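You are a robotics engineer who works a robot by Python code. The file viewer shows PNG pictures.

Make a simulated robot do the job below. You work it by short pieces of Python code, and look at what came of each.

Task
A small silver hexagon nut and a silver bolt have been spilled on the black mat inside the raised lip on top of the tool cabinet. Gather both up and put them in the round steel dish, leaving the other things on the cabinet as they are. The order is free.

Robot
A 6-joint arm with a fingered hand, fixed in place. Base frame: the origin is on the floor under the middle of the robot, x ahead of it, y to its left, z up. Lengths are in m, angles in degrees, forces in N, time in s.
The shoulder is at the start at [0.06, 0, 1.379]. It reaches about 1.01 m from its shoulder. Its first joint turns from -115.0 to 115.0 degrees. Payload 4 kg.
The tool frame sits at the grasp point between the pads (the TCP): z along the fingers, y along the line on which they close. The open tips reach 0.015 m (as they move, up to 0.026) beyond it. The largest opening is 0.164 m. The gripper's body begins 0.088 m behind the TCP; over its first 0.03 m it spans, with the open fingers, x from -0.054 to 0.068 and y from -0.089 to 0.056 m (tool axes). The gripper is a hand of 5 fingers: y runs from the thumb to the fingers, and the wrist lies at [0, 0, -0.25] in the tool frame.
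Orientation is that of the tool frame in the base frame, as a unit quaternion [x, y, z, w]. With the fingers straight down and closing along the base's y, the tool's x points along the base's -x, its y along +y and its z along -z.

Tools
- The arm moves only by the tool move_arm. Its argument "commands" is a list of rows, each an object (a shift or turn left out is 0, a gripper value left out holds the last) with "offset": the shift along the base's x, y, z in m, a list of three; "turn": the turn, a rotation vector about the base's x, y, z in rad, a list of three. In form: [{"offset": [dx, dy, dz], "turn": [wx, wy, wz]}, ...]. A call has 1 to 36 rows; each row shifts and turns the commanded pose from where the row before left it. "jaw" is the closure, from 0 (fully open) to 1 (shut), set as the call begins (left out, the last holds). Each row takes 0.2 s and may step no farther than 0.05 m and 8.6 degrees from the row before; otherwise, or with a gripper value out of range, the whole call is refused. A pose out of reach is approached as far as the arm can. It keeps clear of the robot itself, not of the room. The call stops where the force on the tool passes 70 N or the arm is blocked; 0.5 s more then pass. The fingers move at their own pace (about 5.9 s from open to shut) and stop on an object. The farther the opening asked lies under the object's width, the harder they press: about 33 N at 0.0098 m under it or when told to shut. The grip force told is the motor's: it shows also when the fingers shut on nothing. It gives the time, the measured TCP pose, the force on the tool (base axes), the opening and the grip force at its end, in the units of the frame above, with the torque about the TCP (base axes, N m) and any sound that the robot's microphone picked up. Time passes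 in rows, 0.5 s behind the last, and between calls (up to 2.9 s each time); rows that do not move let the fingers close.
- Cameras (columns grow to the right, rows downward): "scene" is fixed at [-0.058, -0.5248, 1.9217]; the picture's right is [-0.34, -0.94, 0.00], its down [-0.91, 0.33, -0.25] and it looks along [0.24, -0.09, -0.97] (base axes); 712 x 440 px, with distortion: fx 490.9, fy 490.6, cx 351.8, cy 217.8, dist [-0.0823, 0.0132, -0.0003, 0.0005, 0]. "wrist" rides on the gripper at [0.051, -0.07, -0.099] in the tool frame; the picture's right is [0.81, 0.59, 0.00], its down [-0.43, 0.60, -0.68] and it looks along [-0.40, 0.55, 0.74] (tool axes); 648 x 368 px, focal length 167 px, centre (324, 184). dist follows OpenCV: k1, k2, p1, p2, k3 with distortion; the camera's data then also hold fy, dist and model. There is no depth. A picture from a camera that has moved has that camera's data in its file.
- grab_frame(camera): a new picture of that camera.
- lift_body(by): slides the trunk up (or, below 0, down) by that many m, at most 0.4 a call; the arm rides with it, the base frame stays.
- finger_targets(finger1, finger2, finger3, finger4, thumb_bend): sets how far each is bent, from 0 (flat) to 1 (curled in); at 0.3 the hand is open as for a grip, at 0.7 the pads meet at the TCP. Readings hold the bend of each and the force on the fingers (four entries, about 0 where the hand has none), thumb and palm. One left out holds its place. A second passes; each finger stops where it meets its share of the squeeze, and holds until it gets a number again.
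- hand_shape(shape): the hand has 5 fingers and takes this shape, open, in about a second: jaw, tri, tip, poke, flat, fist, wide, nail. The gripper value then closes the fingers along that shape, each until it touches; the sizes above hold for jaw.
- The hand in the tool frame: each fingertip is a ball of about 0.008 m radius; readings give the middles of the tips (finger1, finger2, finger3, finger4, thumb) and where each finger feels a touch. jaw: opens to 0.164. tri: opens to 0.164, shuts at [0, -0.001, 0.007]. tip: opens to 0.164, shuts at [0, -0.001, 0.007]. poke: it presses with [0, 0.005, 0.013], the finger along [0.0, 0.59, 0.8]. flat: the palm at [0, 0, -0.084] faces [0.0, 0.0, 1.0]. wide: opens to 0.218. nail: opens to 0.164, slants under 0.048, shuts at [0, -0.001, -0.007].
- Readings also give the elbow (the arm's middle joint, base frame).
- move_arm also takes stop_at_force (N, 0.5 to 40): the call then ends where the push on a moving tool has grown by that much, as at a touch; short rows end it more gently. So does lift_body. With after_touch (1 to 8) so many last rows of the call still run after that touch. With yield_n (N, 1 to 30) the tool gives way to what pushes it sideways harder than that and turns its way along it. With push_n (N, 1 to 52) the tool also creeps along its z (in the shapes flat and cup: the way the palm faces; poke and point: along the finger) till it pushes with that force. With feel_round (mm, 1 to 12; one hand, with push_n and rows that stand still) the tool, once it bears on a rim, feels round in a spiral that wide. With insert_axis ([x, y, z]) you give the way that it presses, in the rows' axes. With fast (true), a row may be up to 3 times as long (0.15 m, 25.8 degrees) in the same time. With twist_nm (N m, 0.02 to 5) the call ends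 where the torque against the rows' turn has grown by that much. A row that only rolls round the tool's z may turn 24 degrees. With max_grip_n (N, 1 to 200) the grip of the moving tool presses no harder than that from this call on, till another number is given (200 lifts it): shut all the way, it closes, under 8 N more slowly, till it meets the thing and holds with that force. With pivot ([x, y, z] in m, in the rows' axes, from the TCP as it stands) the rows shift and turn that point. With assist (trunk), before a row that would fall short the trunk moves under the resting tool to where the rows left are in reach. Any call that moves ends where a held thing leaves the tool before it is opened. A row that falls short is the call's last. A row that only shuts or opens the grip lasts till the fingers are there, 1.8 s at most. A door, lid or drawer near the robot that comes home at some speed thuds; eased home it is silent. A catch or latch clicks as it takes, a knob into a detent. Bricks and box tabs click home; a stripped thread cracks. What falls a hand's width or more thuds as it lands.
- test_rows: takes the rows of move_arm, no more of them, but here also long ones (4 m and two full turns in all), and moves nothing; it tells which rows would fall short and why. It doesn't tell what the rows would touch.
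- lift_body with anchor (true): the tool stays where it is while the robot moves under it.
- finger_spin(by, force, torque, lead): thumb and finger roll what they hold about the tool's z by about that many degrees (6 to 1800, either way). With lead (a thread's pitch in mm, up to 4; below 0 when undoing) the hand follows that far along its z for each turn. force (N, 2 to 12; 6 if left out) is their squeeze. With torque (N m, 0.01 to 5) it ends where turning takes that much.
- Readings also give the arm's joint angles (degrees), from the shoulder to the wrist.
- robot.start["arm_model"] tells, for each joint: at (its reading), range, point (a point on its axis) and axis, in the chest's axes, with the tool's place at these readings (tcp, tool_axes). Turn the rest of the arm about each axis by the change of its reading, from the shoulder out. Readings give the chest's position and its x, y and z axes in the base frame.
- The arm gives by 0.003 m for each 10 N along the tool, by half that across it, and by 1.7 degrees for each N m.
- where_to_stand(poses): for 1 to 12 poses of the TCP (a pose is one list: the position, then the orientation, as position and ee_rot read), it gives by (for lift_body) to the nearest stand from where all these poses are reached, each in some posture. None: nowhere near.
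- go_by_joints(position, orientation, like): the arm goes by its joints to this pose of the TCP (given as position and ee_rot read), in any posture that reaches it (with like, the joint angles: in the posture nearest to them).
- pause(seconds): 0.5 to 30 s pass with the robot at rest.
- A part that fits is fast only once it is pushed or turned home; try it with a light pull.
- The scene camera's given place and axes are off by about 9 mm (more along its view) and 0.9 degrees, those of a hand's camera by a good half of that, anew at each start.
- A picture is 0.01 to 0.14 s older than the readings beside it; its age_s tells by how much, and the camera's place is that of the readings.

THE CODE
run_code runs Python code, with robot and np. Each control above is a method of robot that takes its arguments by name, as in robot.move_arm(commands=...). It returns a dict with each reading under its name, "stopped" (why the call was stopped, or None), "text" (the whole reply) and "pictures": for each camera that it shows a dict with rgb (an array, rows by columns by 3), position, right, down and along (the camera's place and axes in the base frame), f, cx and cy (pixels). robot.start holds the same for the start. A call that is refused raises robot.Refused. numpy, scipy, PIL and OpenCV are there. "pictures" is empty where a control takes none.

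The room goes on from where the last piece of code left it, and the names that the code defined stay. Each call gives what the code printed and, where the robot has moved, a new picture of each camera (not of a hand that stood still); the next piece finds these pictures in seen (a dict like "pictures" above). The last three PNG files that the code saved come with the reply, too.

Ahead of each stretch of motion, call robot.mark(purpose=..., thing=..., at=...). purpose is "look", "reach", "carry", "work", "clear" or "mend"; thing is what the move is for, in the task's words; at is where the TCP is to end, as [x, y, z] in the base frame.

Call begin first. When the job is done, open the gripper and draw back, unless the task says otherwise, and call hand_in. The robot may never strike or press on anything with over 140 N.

Request:
begin()

```text
The code runs in /workdir/runs/start0.
time: 0.0
position: [0.0161, -0.3582, 1.2813]
ee_rot: [-0.002, 1.0, 0.0, 0.003]
force: [-0.5, 0.4, 0.4]
torque: [-0.01, -0.06, 0.0]
opening: 0.164
grasp_force: 0.0
shape: jaw
bend: [0.3, 0.3, 0.3, 0.3, 0.3]
finger forces: [0.0, 0.1, 0.0, 0.0, 0.1, 0.0]
fingertips: [[0.0852, -0.0275, 0.0067], [0.0523, 0.0732, 0.0063], [-0.0532, 0.0733, 0.0068], [-0.0853, -0.0278, 0.0061], [0.0001, -0.0895, 0.0075]]
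joint angles: [97.1, -4.9, 0.0, 130.2, 0.4, 54.7, 172.5]
elbow: [0.0597, -0.0087, 1.7337]
trunk travel left (down, up): [-0.907, 0.083]
chest position: [-0.0001, -0.0003, 1.3789]
chest axes: [[1.0, 0.0, 0.0004], [0.0, 1.0, 0.0001], [-0.0004, -0.0001, 1.0]]
at 0 s; pictures: scene, wrist
```

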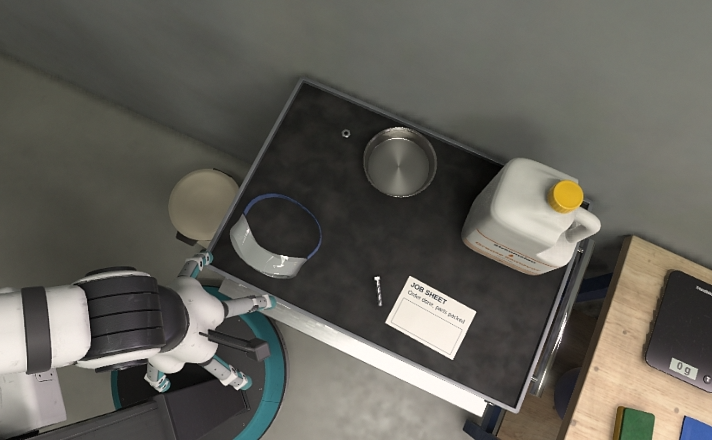

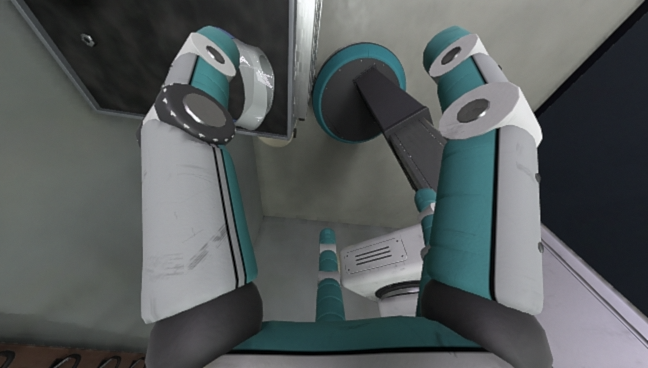

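```python
import cv2, json
from PIL import Image
S=robot.start
for k,v in S.items():
    if k not in('pictures',): print(k, v)
for c,p in S['pictures'].items():
    print(c,{k:v for k,v in p.items() if k!='rgb'})
im=S['pictures']['scene']['rgb']
Image.fromarray(im).resize((712*2,440*2),Image.LANCZOS).save('s.png')
Image.fromarray(im[100:340,300:470]).resize((170*5,240*5),Image.BICUBIC).save('s2.png')
Image.fromarray(S['pictures']['wrist']['rgb']).resize((648*2,368*2),Image.LANCZOS).save('w.png')
```

```text
stopped None
text time: 0.0
position: [0.0161, -0.3582, 1.2813]
ee_rot: [-0.002, 1.0, 0.0, 0.003]
force: [-0.5, 0.4, 0.4]
torque: [-0.01, -0.06, 0.0]
opening: 0.164
grasp_force: 0.0
shape: jaw
bend: [0.3, 0.3, 0.3, 0.3, 0.3]
finger forces: [0.0, 0.1, 0.0, 0.0, 0.1, 0.0]
fingertips: [[0.0852, -0.0275, 0.0067], [0.0523, 0.0732, 0.0063], [-0.0532, 0.0733, 0.0068], [-0.0853, -0.0278, 0.0061], [0.0001, -0.0895, 0.0075]]
joint angles: [97.1, -4.9, 0.0, 130.2, 0.4, 54.7, 172.5]
elbow: [0.0597, -0.0087, 1.7337]
trunk travel left (down, up): [-0.907, 0.083]
chest position: [-0.0001, -0.0003, 1.3789]
chest axes: [[1.0, 0.0, 0.0004], [0.0, 1.0, 0.0001], [-0.0004, -0.0001, 1.0]]
time 0.0
position [0.0161, -0.3582, 1.2813]
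ee_rot [-0.002, 1.0, 0.0, 0.003]
force [-0.5, 0.4, 0.4]
torque [-0.01, -0.06, 0.0]
opening 0.164
grasp_force 0.0
shape jaw
bend [0.3, 0.3, 0.3, 0.3, 0.3]
finger forces [0.0, 0.1, 0.0, 0.0, 0.1, 0.0]
fingertips [[0.0852, -0.0275, 0.0067], [0.0523, 0.0732, 0.0063], [-0.0532, 0.0733, 0.0068], [-0.0853, -0.0278, 0.0061], [0.0001, -0.0895, 0.0075]]
joint angles [97.1, -4.9, 0.0, 130.2, 0.4, 54.7, 172.5]
elbow [0.0597, -0.0087, 1.7337]
trunk travel left (down, up) [-0.907, 0.083]
chest position [-0.0001, -0.0003, 1.3789]
chest axes [[1.0, 0.0, 0.0004], [0.0, 1.0, 0.0001], [-0.0004, -0.0001, 1.0]]
arm_model {'at': [97.1, -4.94, 0.0, 130.21, 0.42, 54.73, 172.46], 'range': [[-112.0, 112.0], [-18.0, 155.0], [0.0, 0.0], [2.0, 147.0], [-164.0, 164.0], [-81.0, 81.0], [-172.0, 172.0]], 'point': [[0.0606, 0.0001, -0.0997], [0.0606, 0.0001, 0.0003], [0.0618, 0.0092, 0.1057], [0.0597, -0.0082, 0.3551], [0.0439, -0.1354, 0.3122], [0.016, -0.3581, 0.1535], [0.0164, -0.3581, 0.0835]], 'axis': [[-0.0004, -0.0001, -1.0], [0.9923, -0.1236, -0.0004], [0.0, 0.0, 0.0], [0.9923, -0.1236, -0.0004], [-0.1012, -0.8102, -0.5773], [0.9918, -0.1278, 0.0055], [0.0054, -0.0008, -1.0]], 'slides': [False, False, False, False, False, False, False], 'tcp': [0.0174, -0.3583, -0.0965], 'tool_axes': [[-1.0, -0.0035, -0.0054], [-0.0035, 1.0, -0.0009], [0.0054, -0.0008, -1.0]]}
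scene {'position': array([-0.058 , -0.5248,  1.9217]), 'right': array([-0.3437, -0.9391,  0.    ]), 'down': array([-0.9091,  0.3327, -0.2509]), 'along': array([ 0.2356, -0.0862, -0.968 ]), 'f': 490.9, 'cx': 351.8, 'cy': 217.8, 'fy': 490.6, 'dist': array([-0.0823,  0.0132, -0.0003,  0.0005,  0.    ]), 'model': 'radial', 'age_s': 0.069}
wrist {'position': array([-0.0346, -0.4282,  1.3816]), 'right': array([-0.8111,  0.5848, -0.0055]), 'down': array([0.4258, 0.5971, 0.6798]), 'along': array([ 0.4008,  0.5491, -0.7334]), 'f': 167.3, 'cx': 324.0, 'cy': 184.0, 'age_s': 0.049}
at 0 s; pictures: s.png, s2.png, w.png
```

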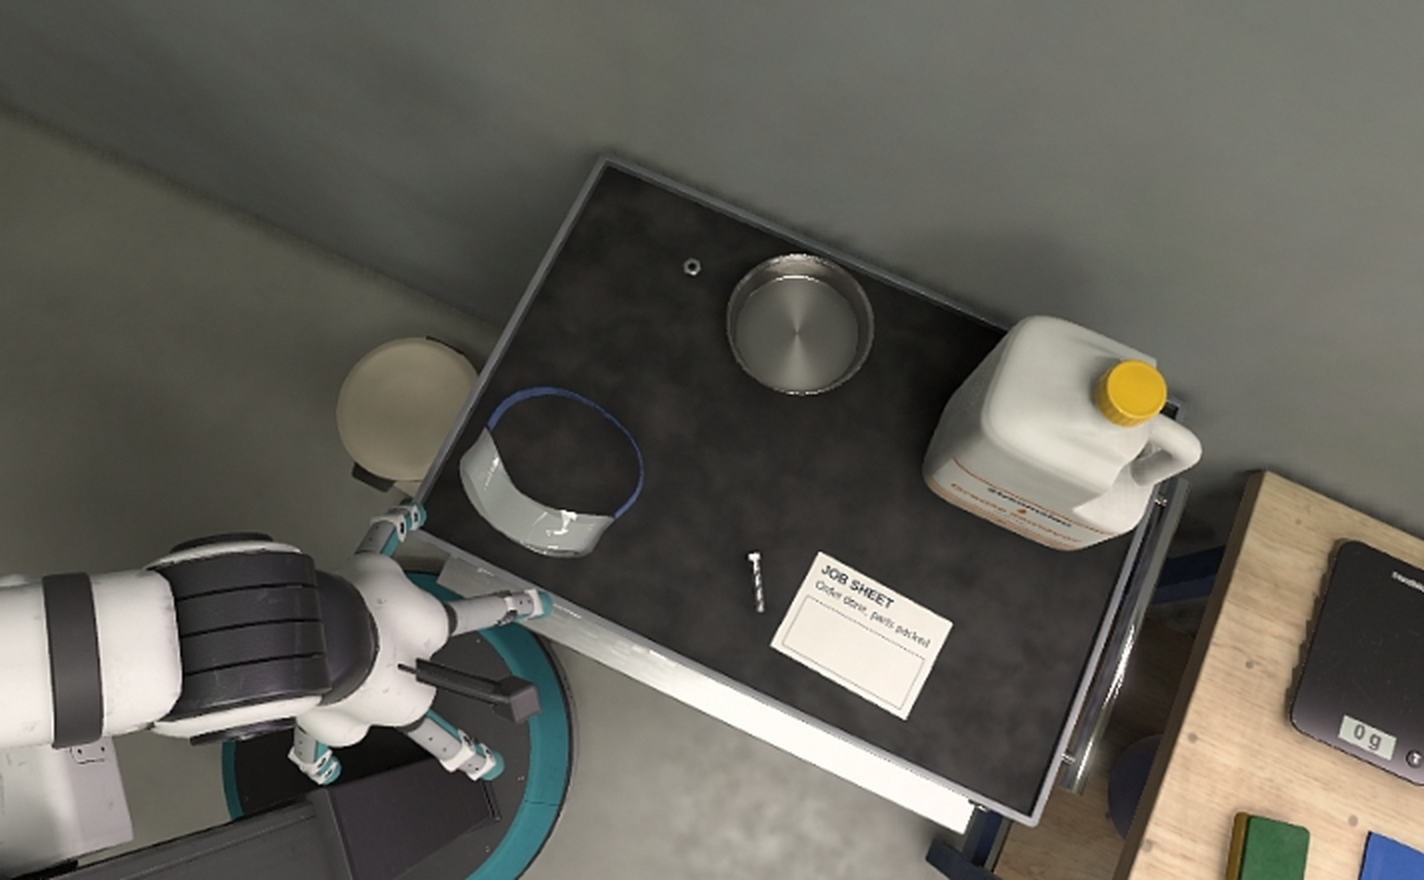

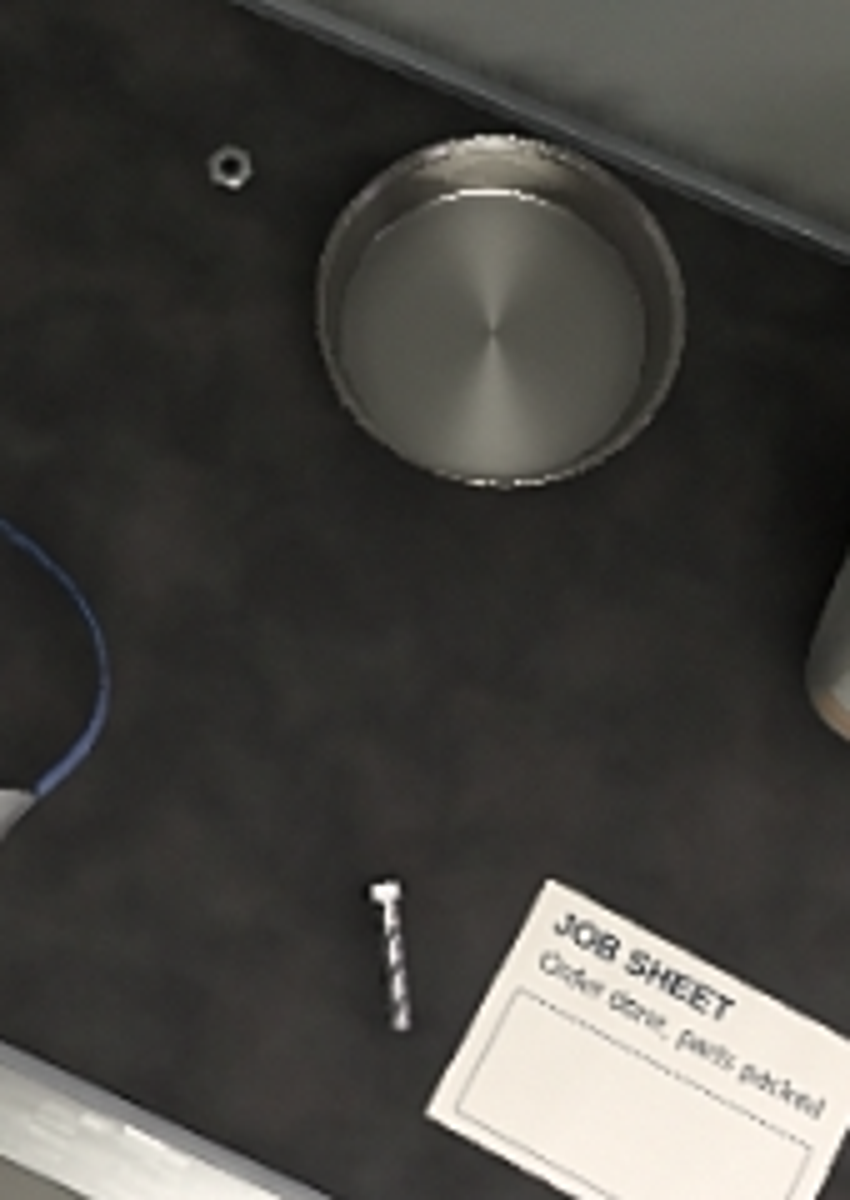

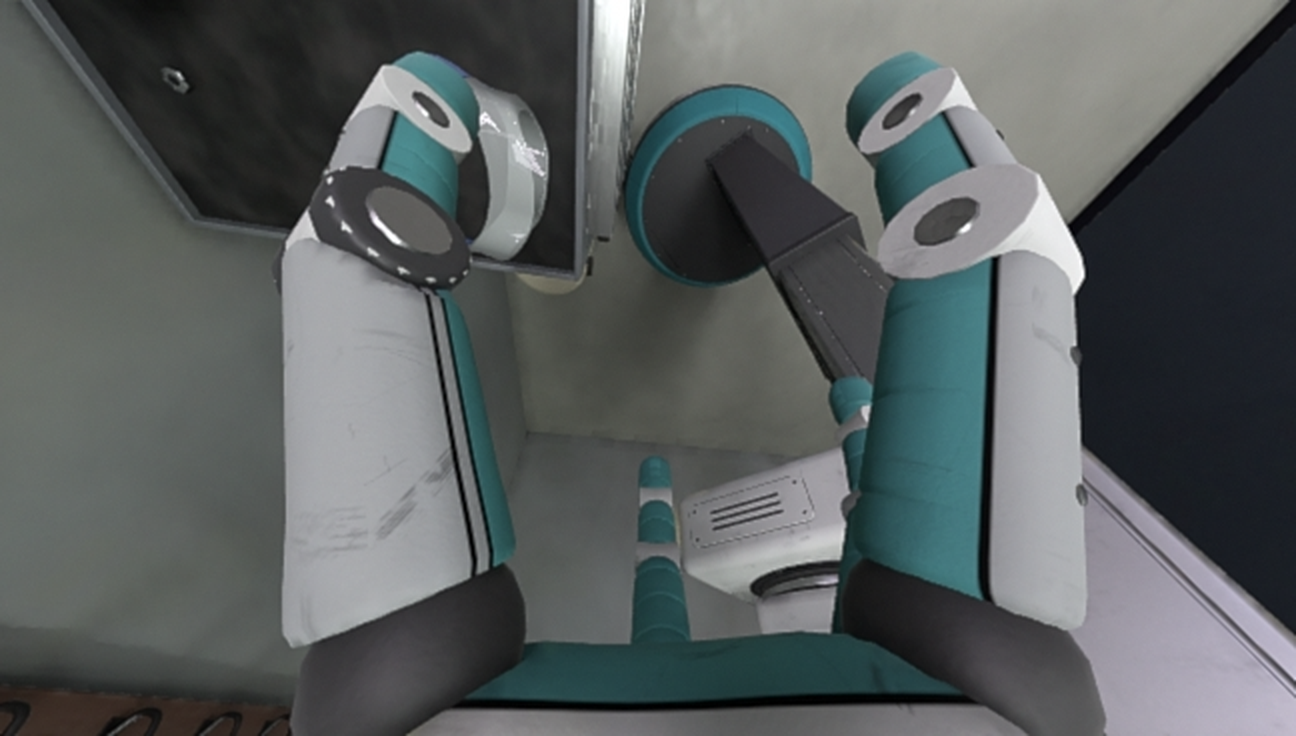

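```python
from scipy.spatial.transform import Rotation as Rot
def ray(p,u,v):
    if 'dist' in p:
        K=np.array([[p['f'],0,p['cx']],[0,p['fy'],p['cy']],[0,0,1]])
        x,y=cv2.undistortPoints(np.array([[[u,v]]],float),K,np.array(p['dist']))[0,0]
    else:
        x=(u-p['cx'])/p['f'];y=(v-p['cy'])/p['f']
    d=np.array(p['along'])+x*np.array(p['right'])+y*np.array(p['down'])
    return np.array(p['position']),d/np.linalg.norm(d)
def onz(p,u,v,z):
    o,d=ray(p,u,v);return o+d*(z-o[2])/d[2]
def tri(rs):
    A=np.zeros((3,3));b=np.zeros(3)
    for o,d in rs:
        M=np.eye(3)-np.outer(d,d);A+=M;b+=M@o
    X=np.linalg.solve(A,b)
    return X,[float(np.linalg.norm(np.cross(X-o,d))) for o,d in rs]
def proj(p,X):
    X=np.array(X)-p['position']
    c=np.array([X@p['right'],X@p['down'],X@p['along']])
    if 'dist' in p:
        K=np.array([[p['f'],0,p['cx']],[0,p['fy'],p['cy']],[0,0,1]])
        return cv2.projectPoints(c[None,None],np.zeros(3),np.zeros(3),K,np.array(p['dist']))[0][0,0]
    return np.array([p['cx']+p['f']*c[0]/c[2],p['cy']+p['f']*c[1]/c[2]])
def crop(p,u,v,r,name,s=10):
    im=Image.fromarray(p['rgb']); u=int(round(u));v=int(round(v))
    im.crop((u-r,v-r,u+r,v+r)).resize((2*r*s,2*r*s),Image.BICUBIC).save(name); print(name,'origin',u-r,v-r,'scale',s)
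sc0=S['pictures']['scene'];w0=S['pictures']['wrist']
np.set_printoptions(precision=4,suppress=True)
print(tri([ray(sc0,345.7,133),ray(w0,87.3,39.8)]))
print(tri([ray(sc0,302,78),ray(w0,95,111)]))
crop(sc0,346,133,12,'a.png',30)
crop(sc0,378,291,22,'b.png',20)
crop(w0,87,40,15,'c.png',25)
R0=Rot.from_quat(S['ee_rot'])
for t in S['fingertips']:
    X=np.array(S['position'])+R0.apply(t);print(proj(sc0,X),proj(w0,X))
```

```text
(array([ 0.3403, -0.6673,  0.9758]), [0.010809822954440596, 0.010809822954440823])
(array([ 0.4962, -0.6231,  0.9778]), [0.009754926802062419, 0.00975492680206241])
a.png origin 334 121 scale 30
b.png origin 356 269 scale 20
c.png origin 72 25 scale 25
[251.8179 390.4562] [424.6958  65.4197]
[169.2522 392.4539] [415.8125 196.7573]
[147.6459 313.8288] [324.3755 232.1995]
[212.9973 265.1502] [232.6351 196.2474]
[276.8177 310.025 ] [225.6886  64.9084]
at 0 s; pictures: a.png, b.png, c.png
```

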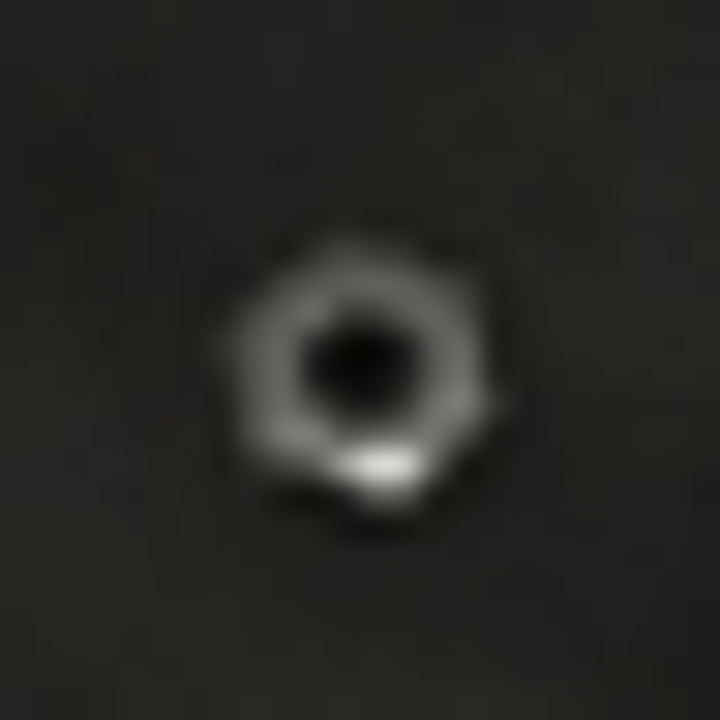

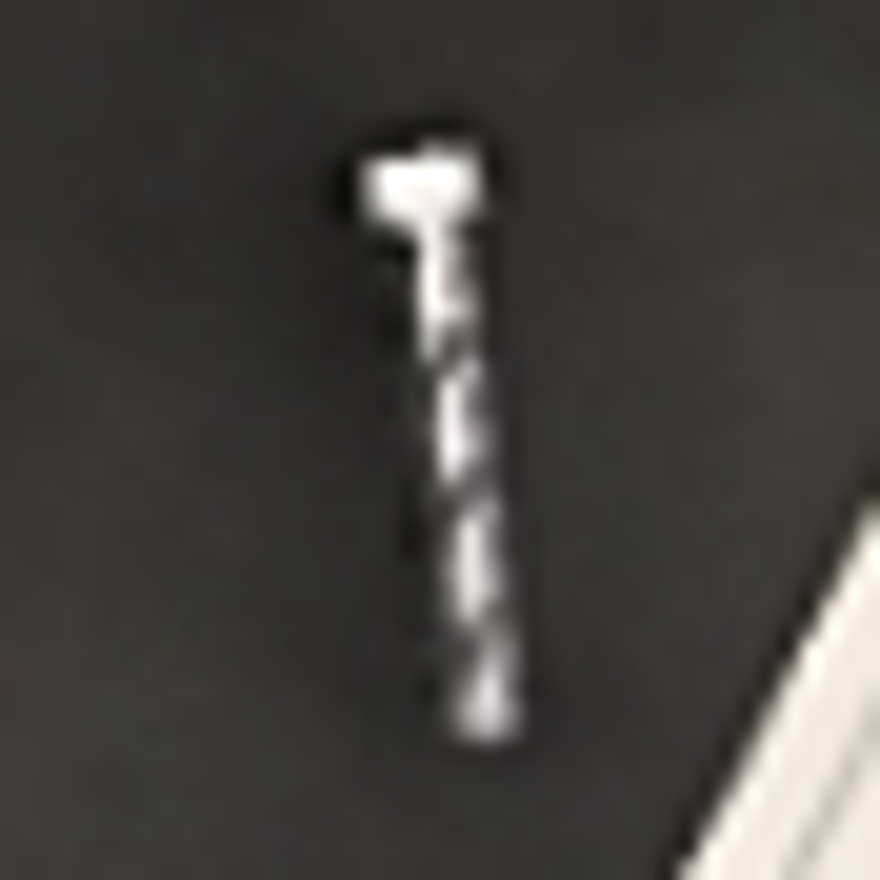

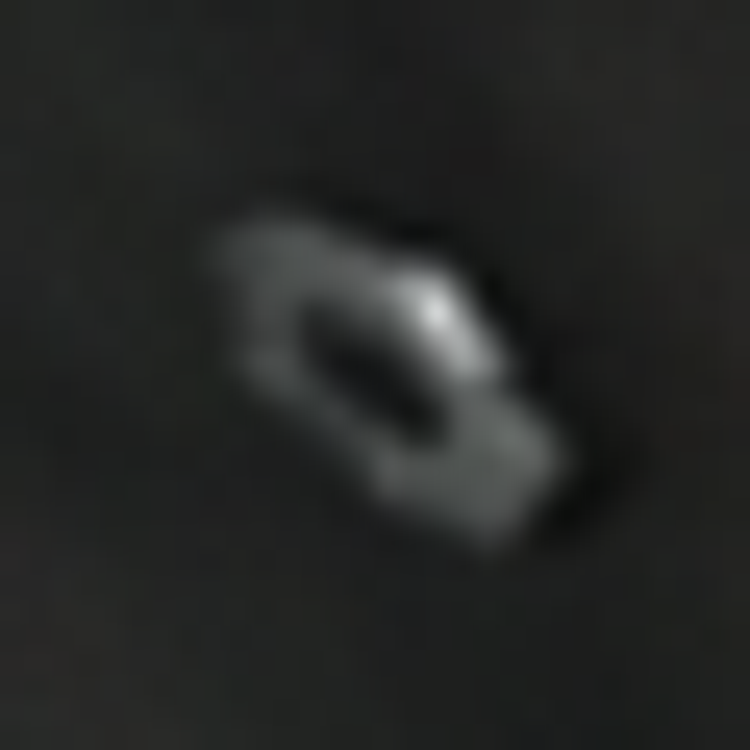

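```python
im=Image.fromarray(sc0['rgb']).crop((130,240,300,410)).resize((170*7,170*7),Image.BICUBIC);im.save('a.png')
def ortho(p,z,x0,x1,y0,y1,res,name,grid=0.05):
    xs=np.arange(x1,x0,-res);ys=np.arange(y1,y0,-res)
    X,Y=np.meshgrid(xs,ys,indexing='ij')
    P=np.stack([X,Y,np.full_like(X,z)],-1)-p['position']
    c=np.stack([P@p['right'],P@p['down'],P@p['along']],-1)
    x=c[...,0]/c[...,2];y=c[...,1]/c[...,2]
    if 'dist' in p:
        k1,k2,p1,p2,k3=p['dist'];r2=x*x+y*y;f=1+k1*r2+k2*r2*r2
        x,y=x*f+2*p1*x*y+p2*(r2+2*x*x),y*f+p1*(r2+2*y*y)+2*p2*x*y
    u=p['cx']+p['f']*x;v=p['cy']+p.get('fy',p['f'])*y
    u[c[...,2]<=0]=-10
    o=cv2.remap(p['rgb'],u.astype('f4'),v.astype('f4'),cv2.INTER_CUBIC)
    if grid:
        for gx in np.arange(np.ceil(x0/grid)*grid,x1,grid):
            r=int(round((x1-gx)/res));cv2.line(o,(0,r),(12,r),(255,255,0),1);cv2.putText(o,'%.3f'%gx,(14,r+4),0,0.4,(255,255,0))
            for gy in np.arange(np.ceil(y0/grid)*grid,y1,grid):
                cv2.circle(o,(int(round((y1-gy)/res)),r),1,(255,0,0),-1)
        for gy in np.arange(np.ceil(y0/grid)*grid,y1,grid):
            q=int(round((y1-gy)/res));cv2.line(o,(q,0),(q,12),(255,255,0),1);cv2.putText(o,'%.3f'%gy,(q-22,26),0,0.35,(255,255,0))
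    Image.fromarray(o).save(name);return o
ortho(sc0,0.975,-0.35,0.6,-1.2,-0.2,0.001,'b.png');
```

```text
at 0 s; pictures: a.png, b.png
```

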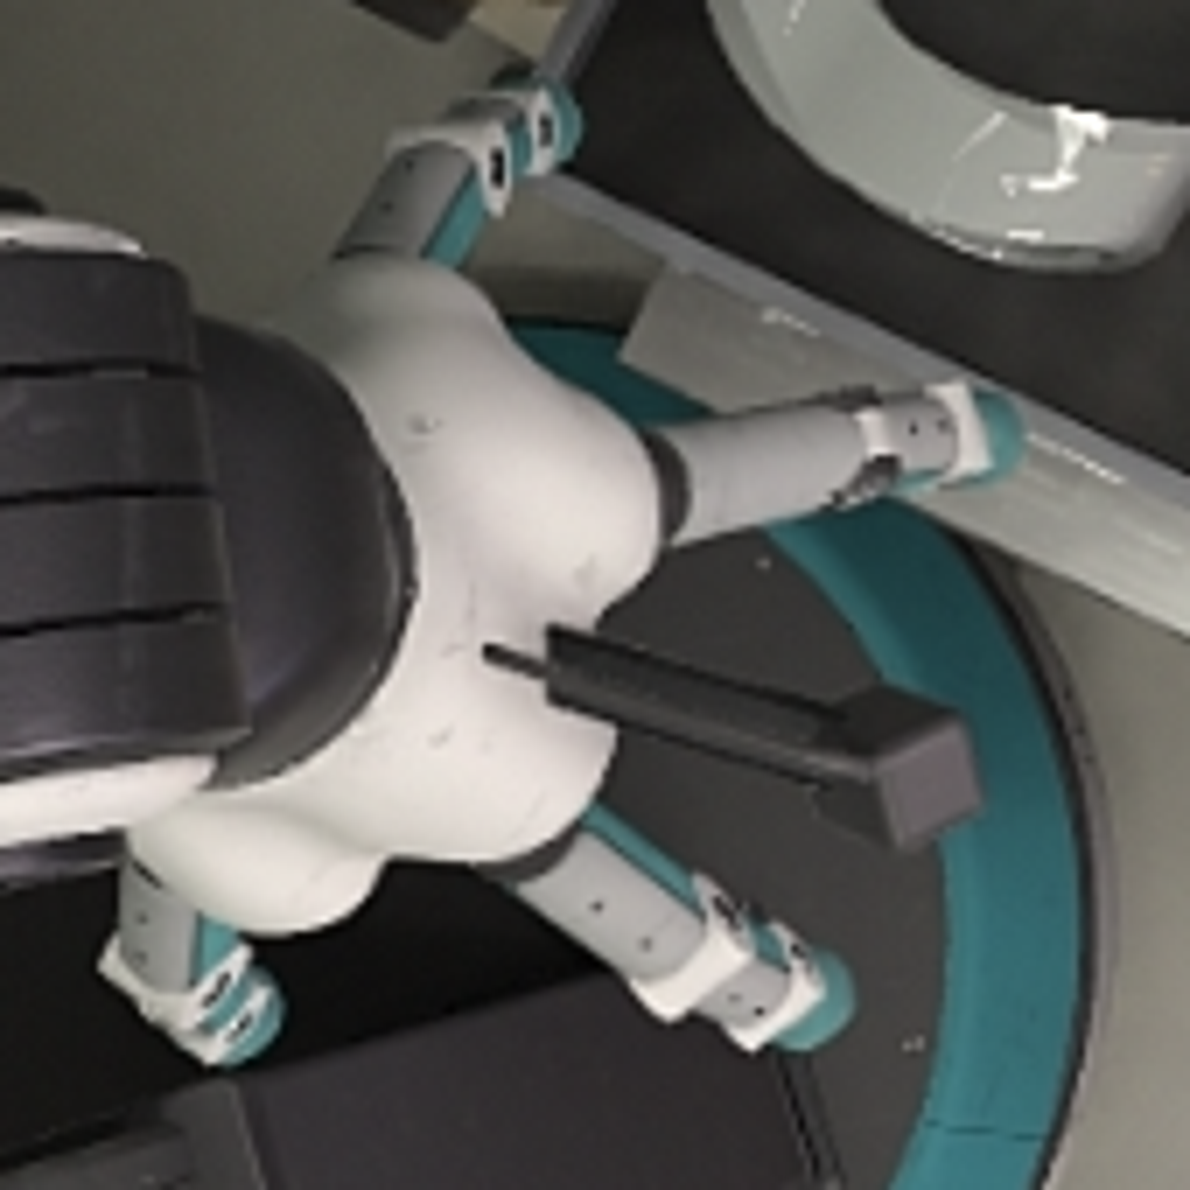

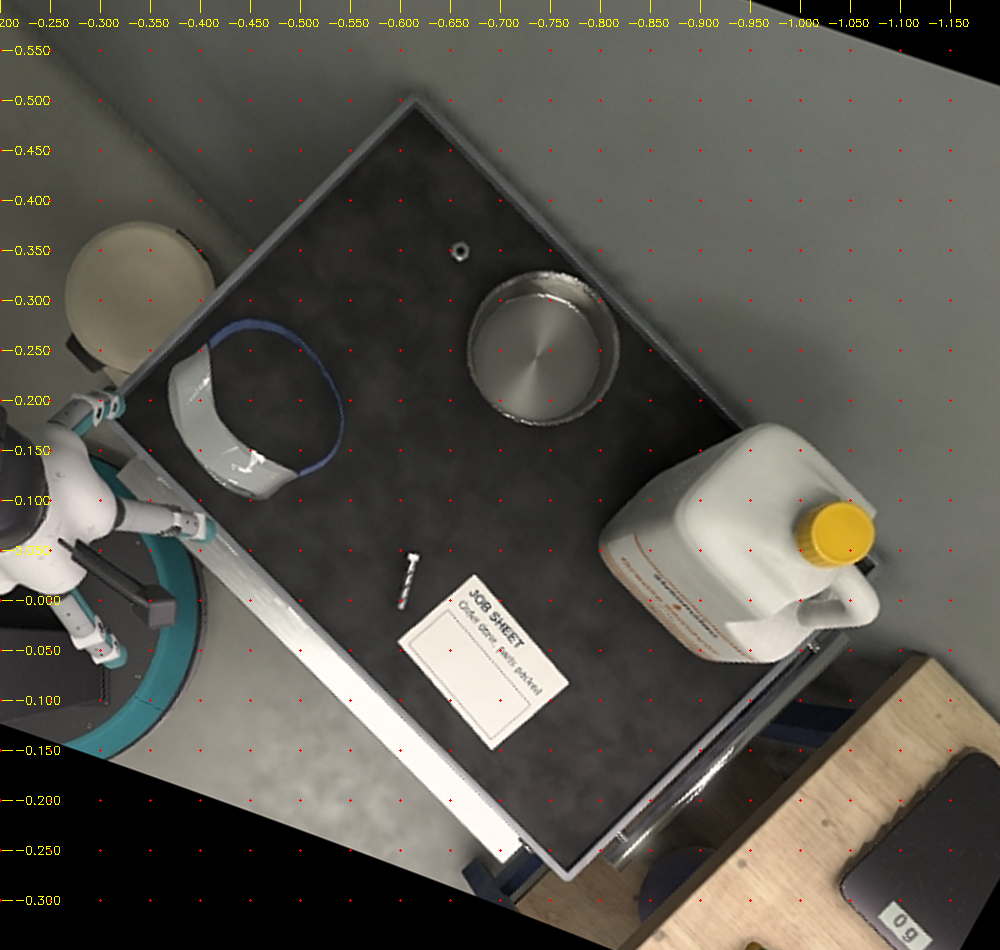

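```python
crop(w0,215,55,40,'a.png',10)
crop(w0,445,55,40,'b.png',10)
crop(w0,327,245,25,'c.png',14)
def Rdown(yaw): # yaw=0: start orientation
    return Rot.from_euler('z',yaw,degrees=True)*Rot.from_quat([0,1,0,0])
p0=np.array(S['position'])
tgt=np.array([0.005,-0.62,1.07])
n=20
rows=[{'offset':list((tgt-p0)/n),'turn':[0,0,np.radians(167)/n]} for i in range(n)]
print(robot.test_rows(commands=rows)['text'])
print(robot.where_to_stand(poses=[[0.005,-0.62,0.97]+list(Rdown(167).as_quat()),[0.335,-0.67,0.97]+list(Rdown(200).as_quat()),[0.23,-0.75,0.98]+list(Rdown(200).as_quat())])['text'])
```

```text
a.png origin 175 15 scale 10
b.png origin 405 15 scale 10
c.png origin 302 220 scale 14
every row is in reach
fingertips at the last pose, as now bent (base frame): [[0.094, -0.612, 1.063], [0.04, -0.703, 1.063], [-0.063, -0.68, 1.063], [-0.072, -0.574, 1.064], [0.025, -0.533, 1.063]]
by: None
at 0 s; pictures: scene, wrist, a.png, b.png, c.png
```

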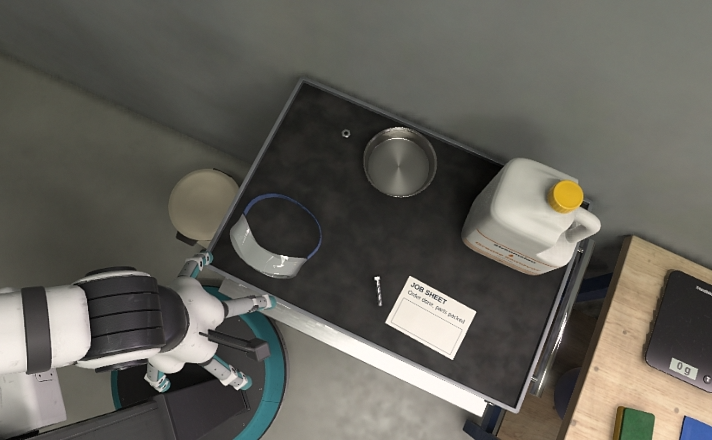

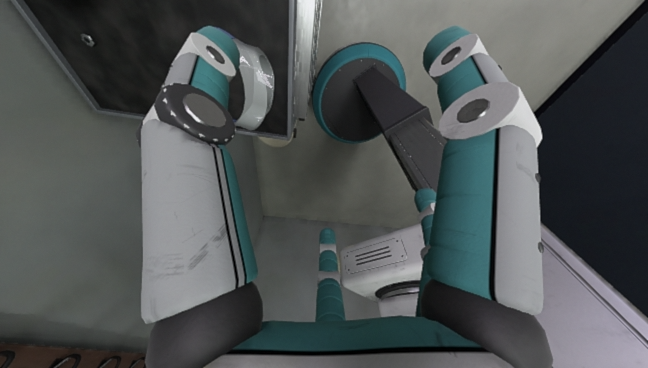

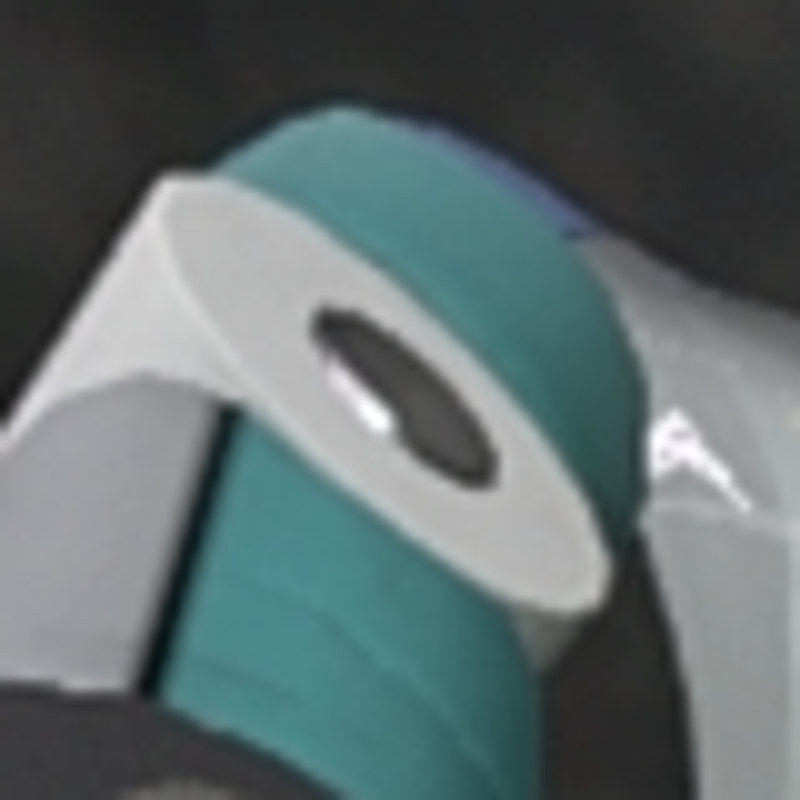

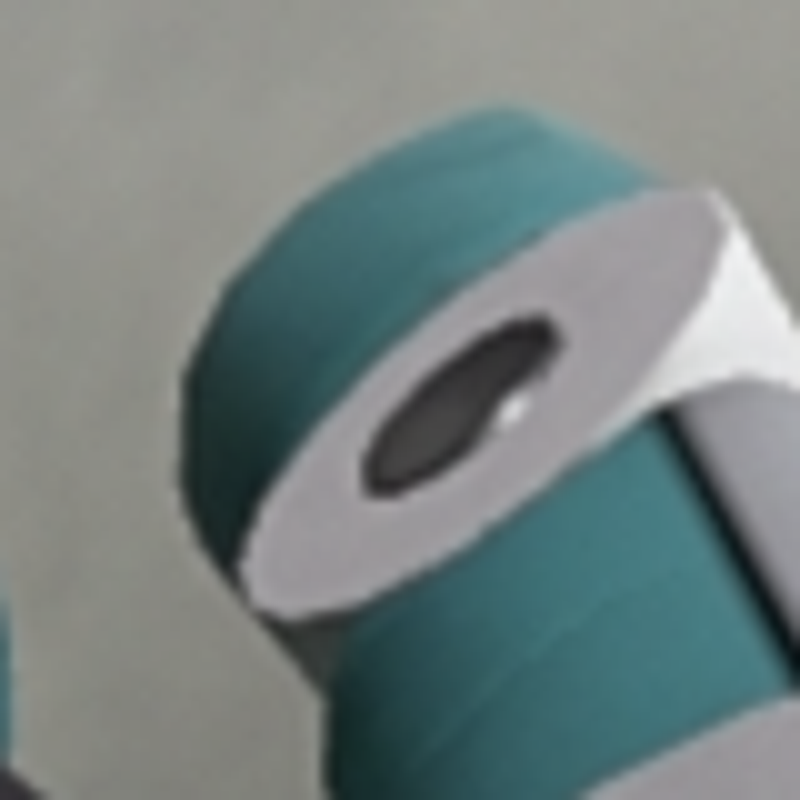

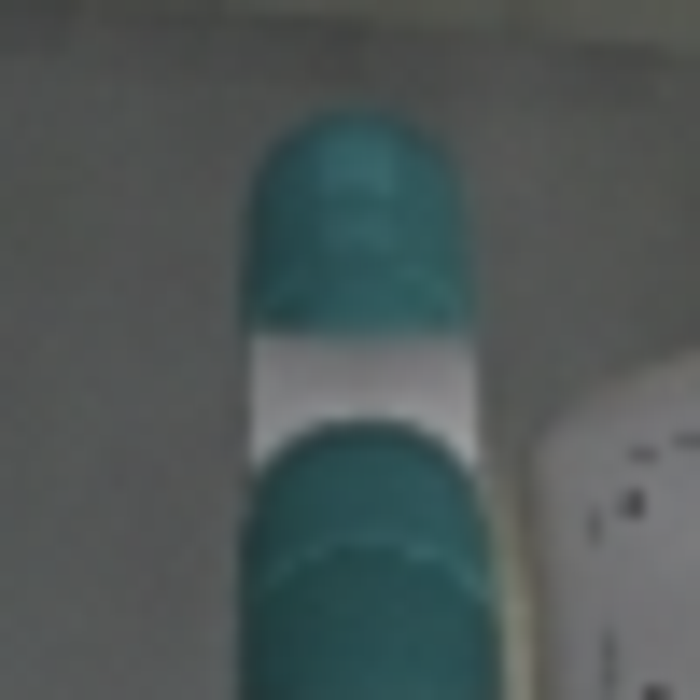

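```python
for nm,P,yaw in [('bolt',[0.005,-0.62,0.97],167),('nut',[0.335,-0.67,0.97],200),('nutup',[0.335,-0.67,1.06],200),('dish',[0.23,-0.75,0.98],200),('dishnear',[0.22,-0.72,0.98],200),('dishnearup',[0.22,-0.72,1.06],200)]:
    print(nm,robot.where_to_stand(poses=[P+list(Rdown(yaw).as_quat())])['text'])
AM=S['arm_model']
from scipy.optimize import least_squares
def fk(q,full=False):
    R=np.eye(3);t=np.zeros(3);pts=[]
    for i in range(7):
        a=np.array(AM['axis'][i]);p=np.array(AM['point'][i]);pts.append(R@p+t)
        if np.linalg.norm(a)<.5: continue
        Ri=Rot.from_rotvec(a/np.linalg.norm(a)*np.radians(q[i]-AM['at'][i])).as_matrix()
        t=t+R@(p-Ri@p);R=R@Ri
    P=R@np.array(AM['tcp'])+t;A=R@np.array(AM['tool_axes']).T
    return (P,A,pts) if full else (P,A)
def ik(P,Rt,cz,q0):
    idx=[0,1,3,4,5,6]
    def f(x):
        q=np.zeros(7);q[idx]=x;p,A=fk(q)
        return np.r_[(p+[0,0,cz]-P)*10,(Rot.from_matrix(A)*Rt.inv()).as_rotvec()]
    r=least_squares(f,np.array(q0)[idx]);q=np.zeros(7);q[idx]=r.x
    return q.round(1),round(float(np.linalg.norm(r.fun)),4)
for cz in [1.379,1.3,1.27,1.24,1.2,1.15]:
    print(cz)
    for nm,P,yaw in [('bolt',[0.005,-0.62,0.97],167),('boltup',[0.005,-0.62,1.07],167),('nut',[0.335,-0.67,0.97],200),('nutup',[0.335,-0.67,1.05],200),('dishnear',[0.22,-0.72,0.98],200),('dishnearup',[0.22,-0.72,1.05],200)]:
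        print('  ',nm,ik(np.array(P),Rdown(yaw),cz,[80,50,0,60,0,60,0]))
```

```text
bolt by: -0.1
nut by: None
nutup by: None
dish by: None
dishnear by: None
dishnearup by: None
1.379
   bolt (array([95.1, 63.1,  0. , 76.7,  0. , 40.1,  7.9]), 0.0)
   boltup (array([95.1, 51.7,  0. , 81.4,  0. , 46.9,  7.9]), 0.0)
   nut (array([67.7, 82.2,  0. , 37.9,  0. , 59.9,  2.3]), 0.0)
   nutup (array([67.7, 71.9,  0. , 45.5,  0. , 62.6,  2.3]), 0.0)
   dishnear (array([77.5, 86. ,  0. , 29. ,  0. , 65. , -7.5]), 0.0)
   dishnearup (array([77.5, 76. ,  0. , 37.7,  0. , 66.3, -7.5]), 0.0)
1.3
   bolt (array([95.1, 53.9,  0. , 80.8,  0. , 45.3,  7.9]), 0.0)
   boltup (array([95.1, 44. ,  0. , 82.1,  0. , 53.9,  7.9]), 0.0)
   nut (array([67.7, 72. ,  0. , 45.5,  0. , 62.5,  2.3]), 0.0)
   nutup (array([67.7, 64.5,  0. , 47.7,  0. , 67.8,  2.3]), 0.0)
   dishnear (array([77.5, 75. ,  0. , 38.3,  0. , 66.7, -7.5]), 0.0)
   dishnearup (array([77.5, 68.4,  0. , 40.4,  0. , 71.2, -7.5]), 0.0)
1.27
   bolt (array([95.1, 50.7,  0. , 81.6,  0. , 47.6,  7.9]), 0.0)
   boltup (array([95.1, 41.5,  0. , 81.7,  0. , 56.8,  7.9]), 0.0)
   nut (array([67.7, 68.9,  0. , 46.8,  0. , 64.2,  2.3]), 0.0)
   nutup (array([67.7, 62.3,  0. , 47.4,  0. , 70.3,  2.3]), 0.0)
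   dishnear (array([77.5, 71.9,  0. , 39.7,  0. , 68.4, -7.5]), 0.0)
   dishnearup (array([77.5, 66.3,  0. , 40. ,  0. , 73.7, -7.5]), 0.0)
1.24
   bolt (array([95.1, 47.7,  0. , 82.1,  0. , 50.2,  7.9]), 0.0)
   boltup (array([95.1, 39.2,  0. , 80.8,  0. , 59.9,  7.9]), 0.0)
   nut (array([67.7, 66.2,  0. , 47.6,  0. , 66.2,  2.3]), 0.0)
   nutup (array([67.7, 60.4,  0. , 46.5,  0. , 73.1,  2.3]), 0.0)
   dishnear (array([77.5, 69.2,  0. , 40.3,  0. , 70.4, -7.5]), 0.0)
   dishnearup (array([77.5, 64.6,  0. , 38.9,  0. , 76.5, -7.5]), 0.0)
1.2
   bolt (array([95.1, 44. ,  0. , 82.1,  0. , 53.9,  7.9]), 0.0)
   boltup (array([95.1, 36.6,  0. , 79.1,  0. , 64.3,  7.9]), 0.0)
   nut (array([67.7, 63. ,  0. , 47.6,  0. , 69.4,  2.3]), 0.0)
   nutup (array([67.7, 58.5,  0. , 44.2,  0. , 77.3,  2.3]), 0.0)
   dishnear (array([77.5, 66.3,  0. , 40. ,  0. , 73.7, -7.5]), 0.0)
   dishnearup (array([77.5, 63.1,  0. , 35.9,  0. , 80.9, -7.5]), 0.0)
1.15
   bolt (array([95.1, 40. ,  0. , 81.2,  0. , 58.9,  7.9]), 0.0)
   boltup (array([95.1, 34. ,  0. , 76. ,  0. , 70.1,  7.9]), 0.0)
   nut (array([67.7, 59.9,  0. , 46. ,  0. , 74.1,  2.3]), 0.0)
   nutup (array([67.7, 57.4,  0. , 39.2,  0. , 83.4,  2.3]), 0.0)
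   dishnear (array([77.5, 63.7,  0. , 37.6,  0. , 78.6, -7.5]), 0.0)
   dishnearup (array([77.5, 63.1,  0. , 28.9,  0. , 88. , -7.5]), 0.0)
at 0 s; pictures: scene, wrist
```

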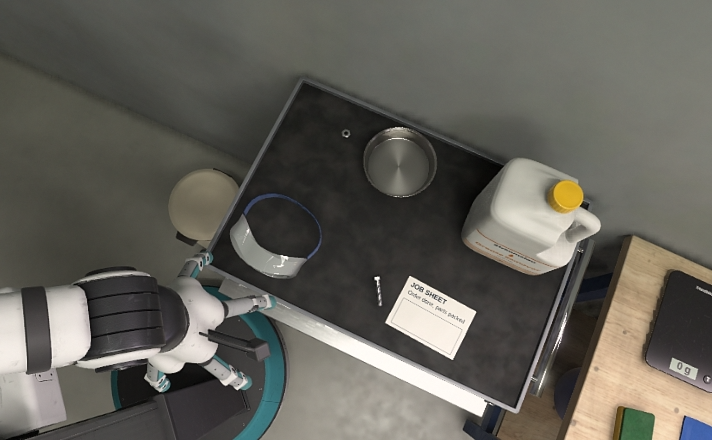

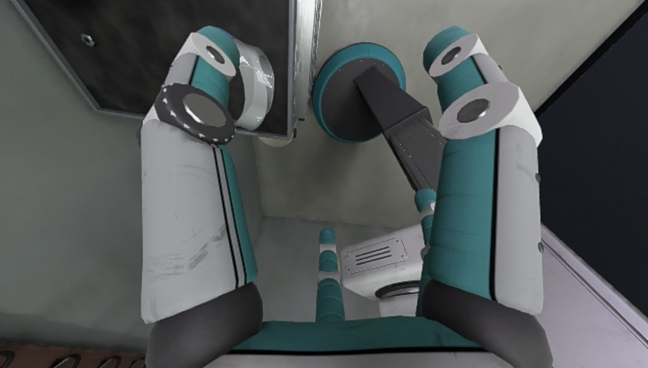

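```python
def test(wps,p=None,R=None):
    p=np.array(last['position']) if p is None else p
    R=Rot.from_quat(last['ee_rot']) if R is None else R
    rows=[]
    for P,Rt in wps:
        rows.append({'offset':list(np.array(P)-p),'turn':list((Rt*R.inv()).as_rotvec())});p=np.array(P);R=Rt
    print(robot.test_rows(commands=rows)['text'])
last=S
test([([0.005,-0.62,1.07],Rdown(167)),([0.005,-0.62,0.97],Rdown(167)),([0.005,-0.62,1.05],Rdown(167)),([0.22,-0.72,1.05],Rdown(180)),([0.22,-0.72,0.98],Rdown(180)),([0.22,-0.72,1.05],Rdown(180)),([0.335,-0.67,1.05],Rdown(200)),([0.335,-0.67,0.96],Rdown(200))])
test([([0.005,-0.62,1.07],Rdown(167)),([0.335,-0.67,1.05],Rdown(200)),([0.335,-0.67,0.96],Rdown(200))])
```

```text
every row is in reach
fingertips at the last pose, as now bent (base frame): [[0.406, -0.615, 0.954], [0.41, -0.721, 0.954], [0.311, -0.757, 0.954], [0.246, -0.673, 0.954], [0.305, -0.586, 0.954]]
every row is in reach
fingertips at the last pose, as now bent (base frame): [[0.406, -0.615, 0.954], [0.41, -0.721, 0.954], [0.311, -0.757, 0.954], [0.246, -0.673, 0.954], [0.305, -0.586, 0.954]]
at 0 s; pictures: scene, wrist
```

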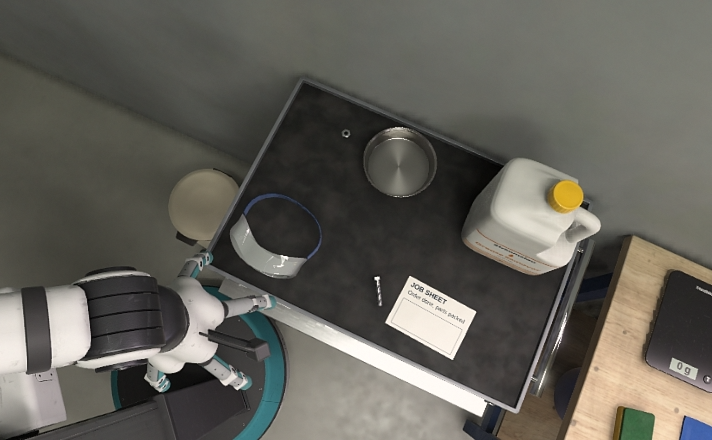

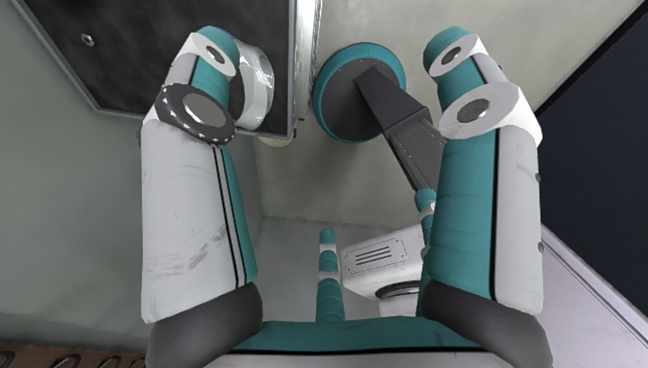

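```python
def corr(p,x):
    B=np.array([p['right'],p['down'],p['along']]).T
    B2=B@Rot.from_rotvec(x[:3]).as_matrix()
    q=dict(p);q['position']=np.array(p['position'])+B@x[3:6];q['right'],q['down'],q['along']=B2.T
    return q
def tipw(r,i): return np.array(r['position'])+Rot.from_quat(r['ee_rot']).apply(r['fingertips'][i])
known=[('s',sc0,tipw(S,0),(245.2,382.4),1),('s',sc0,tipw(S,4),(270.2,301.9),1),('s',sc0,tipw(S,3),(206.6,256.9),1),('s',sc0,tipw(S,1),(164.1,384.5),1),
       ('w',w0,tipw(S,2),(327,235),1)]
obs=[('s',sc0,'nut',(345.6,132.7),.5),('w',w0,'nut',(86.5,39.5),.5),('s',sc0,'c1',(302,78),1.5),('w',w0,'c1',(95,111),1.5)]
def BA(known,obs,zpri={},verbose=True):
    names=sorted(set(o[2] for o in obs))
    X0=[]
    for n in names:
        oo=[o for o in obs if o[2]==n]
        X0.append(tri([ray(o[1],*o[3]) for o in oo])[0] if len(oo)>1 else onz(oo[0][1],*oo[0][3],0.97))
    def f(x):
        c={'s':x[:6],'w':x[6:12]};P=dict(zip(names,x[12:].reshape(-1,3)))
        r=[x[:3]/np.radians(.6),x[3:6]/np.array([.006,.006,.01]),x[6:9]/np.radians(.4),x[9:12]/np.array([.003,.003,.005])]
        for k,p,X,uv,s in known: r.append((proj(corr(p,c[k]),X)-uv)/s)
        for k,p,n,uv,s in obs: r.append((proj(corr(p,c[k]),P[n])-uv)/s)
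        for n,(z,s) in zpri.items(): r.append([(P[n][2]-z)/s])
        return np.concatenate(r)
    res=least_squares(f,np.r_[np.zeros(12),np.ravel(X0)],x_scale=0.01)
    x=res.x;sd=np.sqrt(np.diag(np.linalg.pinv(res.jac.T@res.jac)))
    P=dict(zip(names,x[12:].reshape(-1,3)))
    if verbose:
        print('scene',np.degrees(x[:3]),x[3:6],'wrist',np.degrees(x[6:9]),x[9:12],'cost',res.cost)
        for i,n in enumerate(names): print(n,P[n],sd[12+3*i:15+3*i])
        print('res',res.fun[12:].round(1))
    return x[:6],x[6:12],P
cs,cw,P=BA(known,obs)
sc=corr(sc0,cs);z=P['nut'][2]
for n,uv in [('head',(376.6,277.9)),('tip',(379.8,305.5)),('dish',(398,166))]: print(n,onz(sc,*uv,z))
```

```text
scene [-0.6639  0.5682  0.1729] [ 0.0027  0.0032 -0.0017] wrist [-0.0345 -0.0395 -0.183 ] [-0.0027 -0.0014  0.0054] cost 3.4798800865902417
c1 [ 0.4735 -0.6215  0.9901] [0.0117 0.0051 0.0132]
nut [ 0.3253 -0.6658  0.985 ] [0.0075 0.0046 0.0116]
res [ 0.6 -0.5  0.2 -0.  -0.2  0.6 -0.7 -0.1 -0.3 -0.4  0.2  0.1 -0.   0.2
 -0.1 -0.  -0.  -0. ]
head [ 0.0242 -0.6178  0.985 ]
tip [-0.0267 -0.6047  0.985 ]
dish [ 0.2206 -0.7401  0.985 ]
at 0 s; pictures: none, as the robot has not moved
```

```python
cmdP=np.array(S['position']);cmdR=Rot.from_quat(S['ee_rot'])
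def prof(n,k=3):
    w=np.ones(n)
    for i in range(min(k,n//2)):
        w[i]=w[n-1-i]=(i+1)/(k+1)
    return w/w.sum()
def show(r):
    print(r['text'])
def go(P,R=None,n=10,k=3,**kw):
    global cmdP,cmdR,last
    R=cmdR if R is None else R
    d=np.array(P)-cmdP;w=(R*cmdR.inv()).as_rotvec()
    rows=[{'offset':[float(a) for a in d*s],'turn':[float(a) for a in w*s]} for s in prof(n,k)]
    last=robot.move_arm(commands=rows,**kw);cmdP=np.array(P,float);cmdR=R
    show(last);return last
robot.mark(purpose='reach',thing='silver bolt',at=[0.003,-0.612,0.985])
r=robot.hand_shape(shape='nail');show(r);rn=r
r1=go([0.003,-0.612,1.065],Rdown(165.6),n=24,jaw=0.88)
```

```text
time: 0.9
position: [0.0161, -0.3582, 1.2814]
ee_rot: [-0.002, 1.0, 0.0, 0.003]
force: [0.7, 0.1, -0.5]
torque: [-0.03, 0.01, -0.01]
opening: 0.164
grasp_force: 0.1
shape: nail
bend: [0.0, 0.3, 0.3, 0.0, 0.24]
finger forces: [0.0, 0.0, 0.1, 0.0, 0.1, 0.0]
fingertips: [[0.1127, -0.0355, -0.0096], [0.0523, 0.0732, 0.0063], [-0.0532, 0.0733, 0.0068], [-0.1121, -0.0355, -0.01], [0.0001, -0.0895, 0.0075]]
joint angles: [97.1, -4.9, 0.0, 130.2, 0.4, 54.7, 172.5]
elbow: [0.0597, -0.0087, 1.7337]
trunk travel left (down, up): [-0.907, 0.083]
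chest position: [-0.0001, -0.0003, 1.3789]
chest axes: [[1.0, 0.0, 0.0004], [0.0, 1.0, 0.0001], [-0.0004, -0.0001, 1.0]]
time: 6.8
position: [0.0037, -0.6117, 1.0639]
ee_rot: [0.992, -0.126, -0.002, -0.003]
force: [0.6, -0.3, -0.2]
torque: [0.01, 0.0, -0.04]
opening: 0.0198
grasp_force: 0.0
shape: nail
bend: [0.0, 0.71, 0.71, 0.0, 0.59]
finger forces: [0.1, 0.0, 0.0, 0.0, 0.1, 0.1]
fingertips: [[0.1131, -0.0372, -0.0113], [0.0112, 0.0145, -0.0072], [-0.0107, 0.0153, -0.0064], [-0.1122, -0.037, -0.0107], [-0.0004, -0.0178, -0.0082]]
joint angles: [95.1, 50.8, 0.0, 83.7, -0.2, 45.8, 9.6]
elbow: [0.0338, -0.2976, 1.5719]
joints allow a turn about the tool's z of: [160.0, -180.0]
trunk travel left (down, up): [-0.907, 0.083]
chest position: [-0.0024, -0.0019, 1.3788]
chest axes: [[1.0, 0.0, 0.0005], [0.0, 1.0, 0.0016], [-0.0005, -0.0016, 1.0]]
at 7 s; pictures: scene, wrist
```

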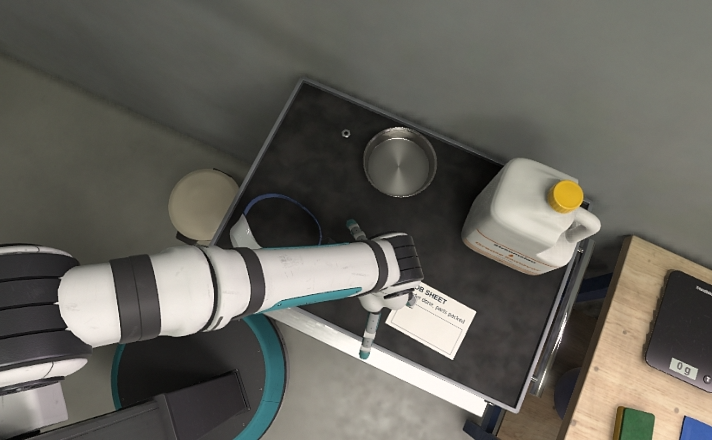

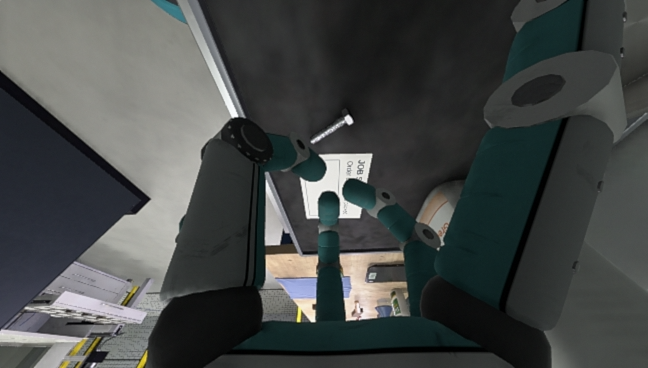

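```python
w1=seen['wrist'];sc1=seen['scene']
def crop2(p,u0,v0,u1,v1,name,s):
    Image.fromarray(p['rgb']).crop((u0,v0,u1,v1)).resize(((u1-u0)*s,(v1-v0)*s),Image.BICUBIC).save(name);print(name,u0,v0,s)
crop2(w1,280,95,400,265,'a.png',7)
crop2(sc0,360,260,490,370,'b.png',8)
crop2(sc1,330,205,400,370,'c.png',7)
```

```text
a.png 280 95 7
b.png 360 260 8
c.png 330 205 7
at 7 s; pictures: a.png, b.png, c.png
```

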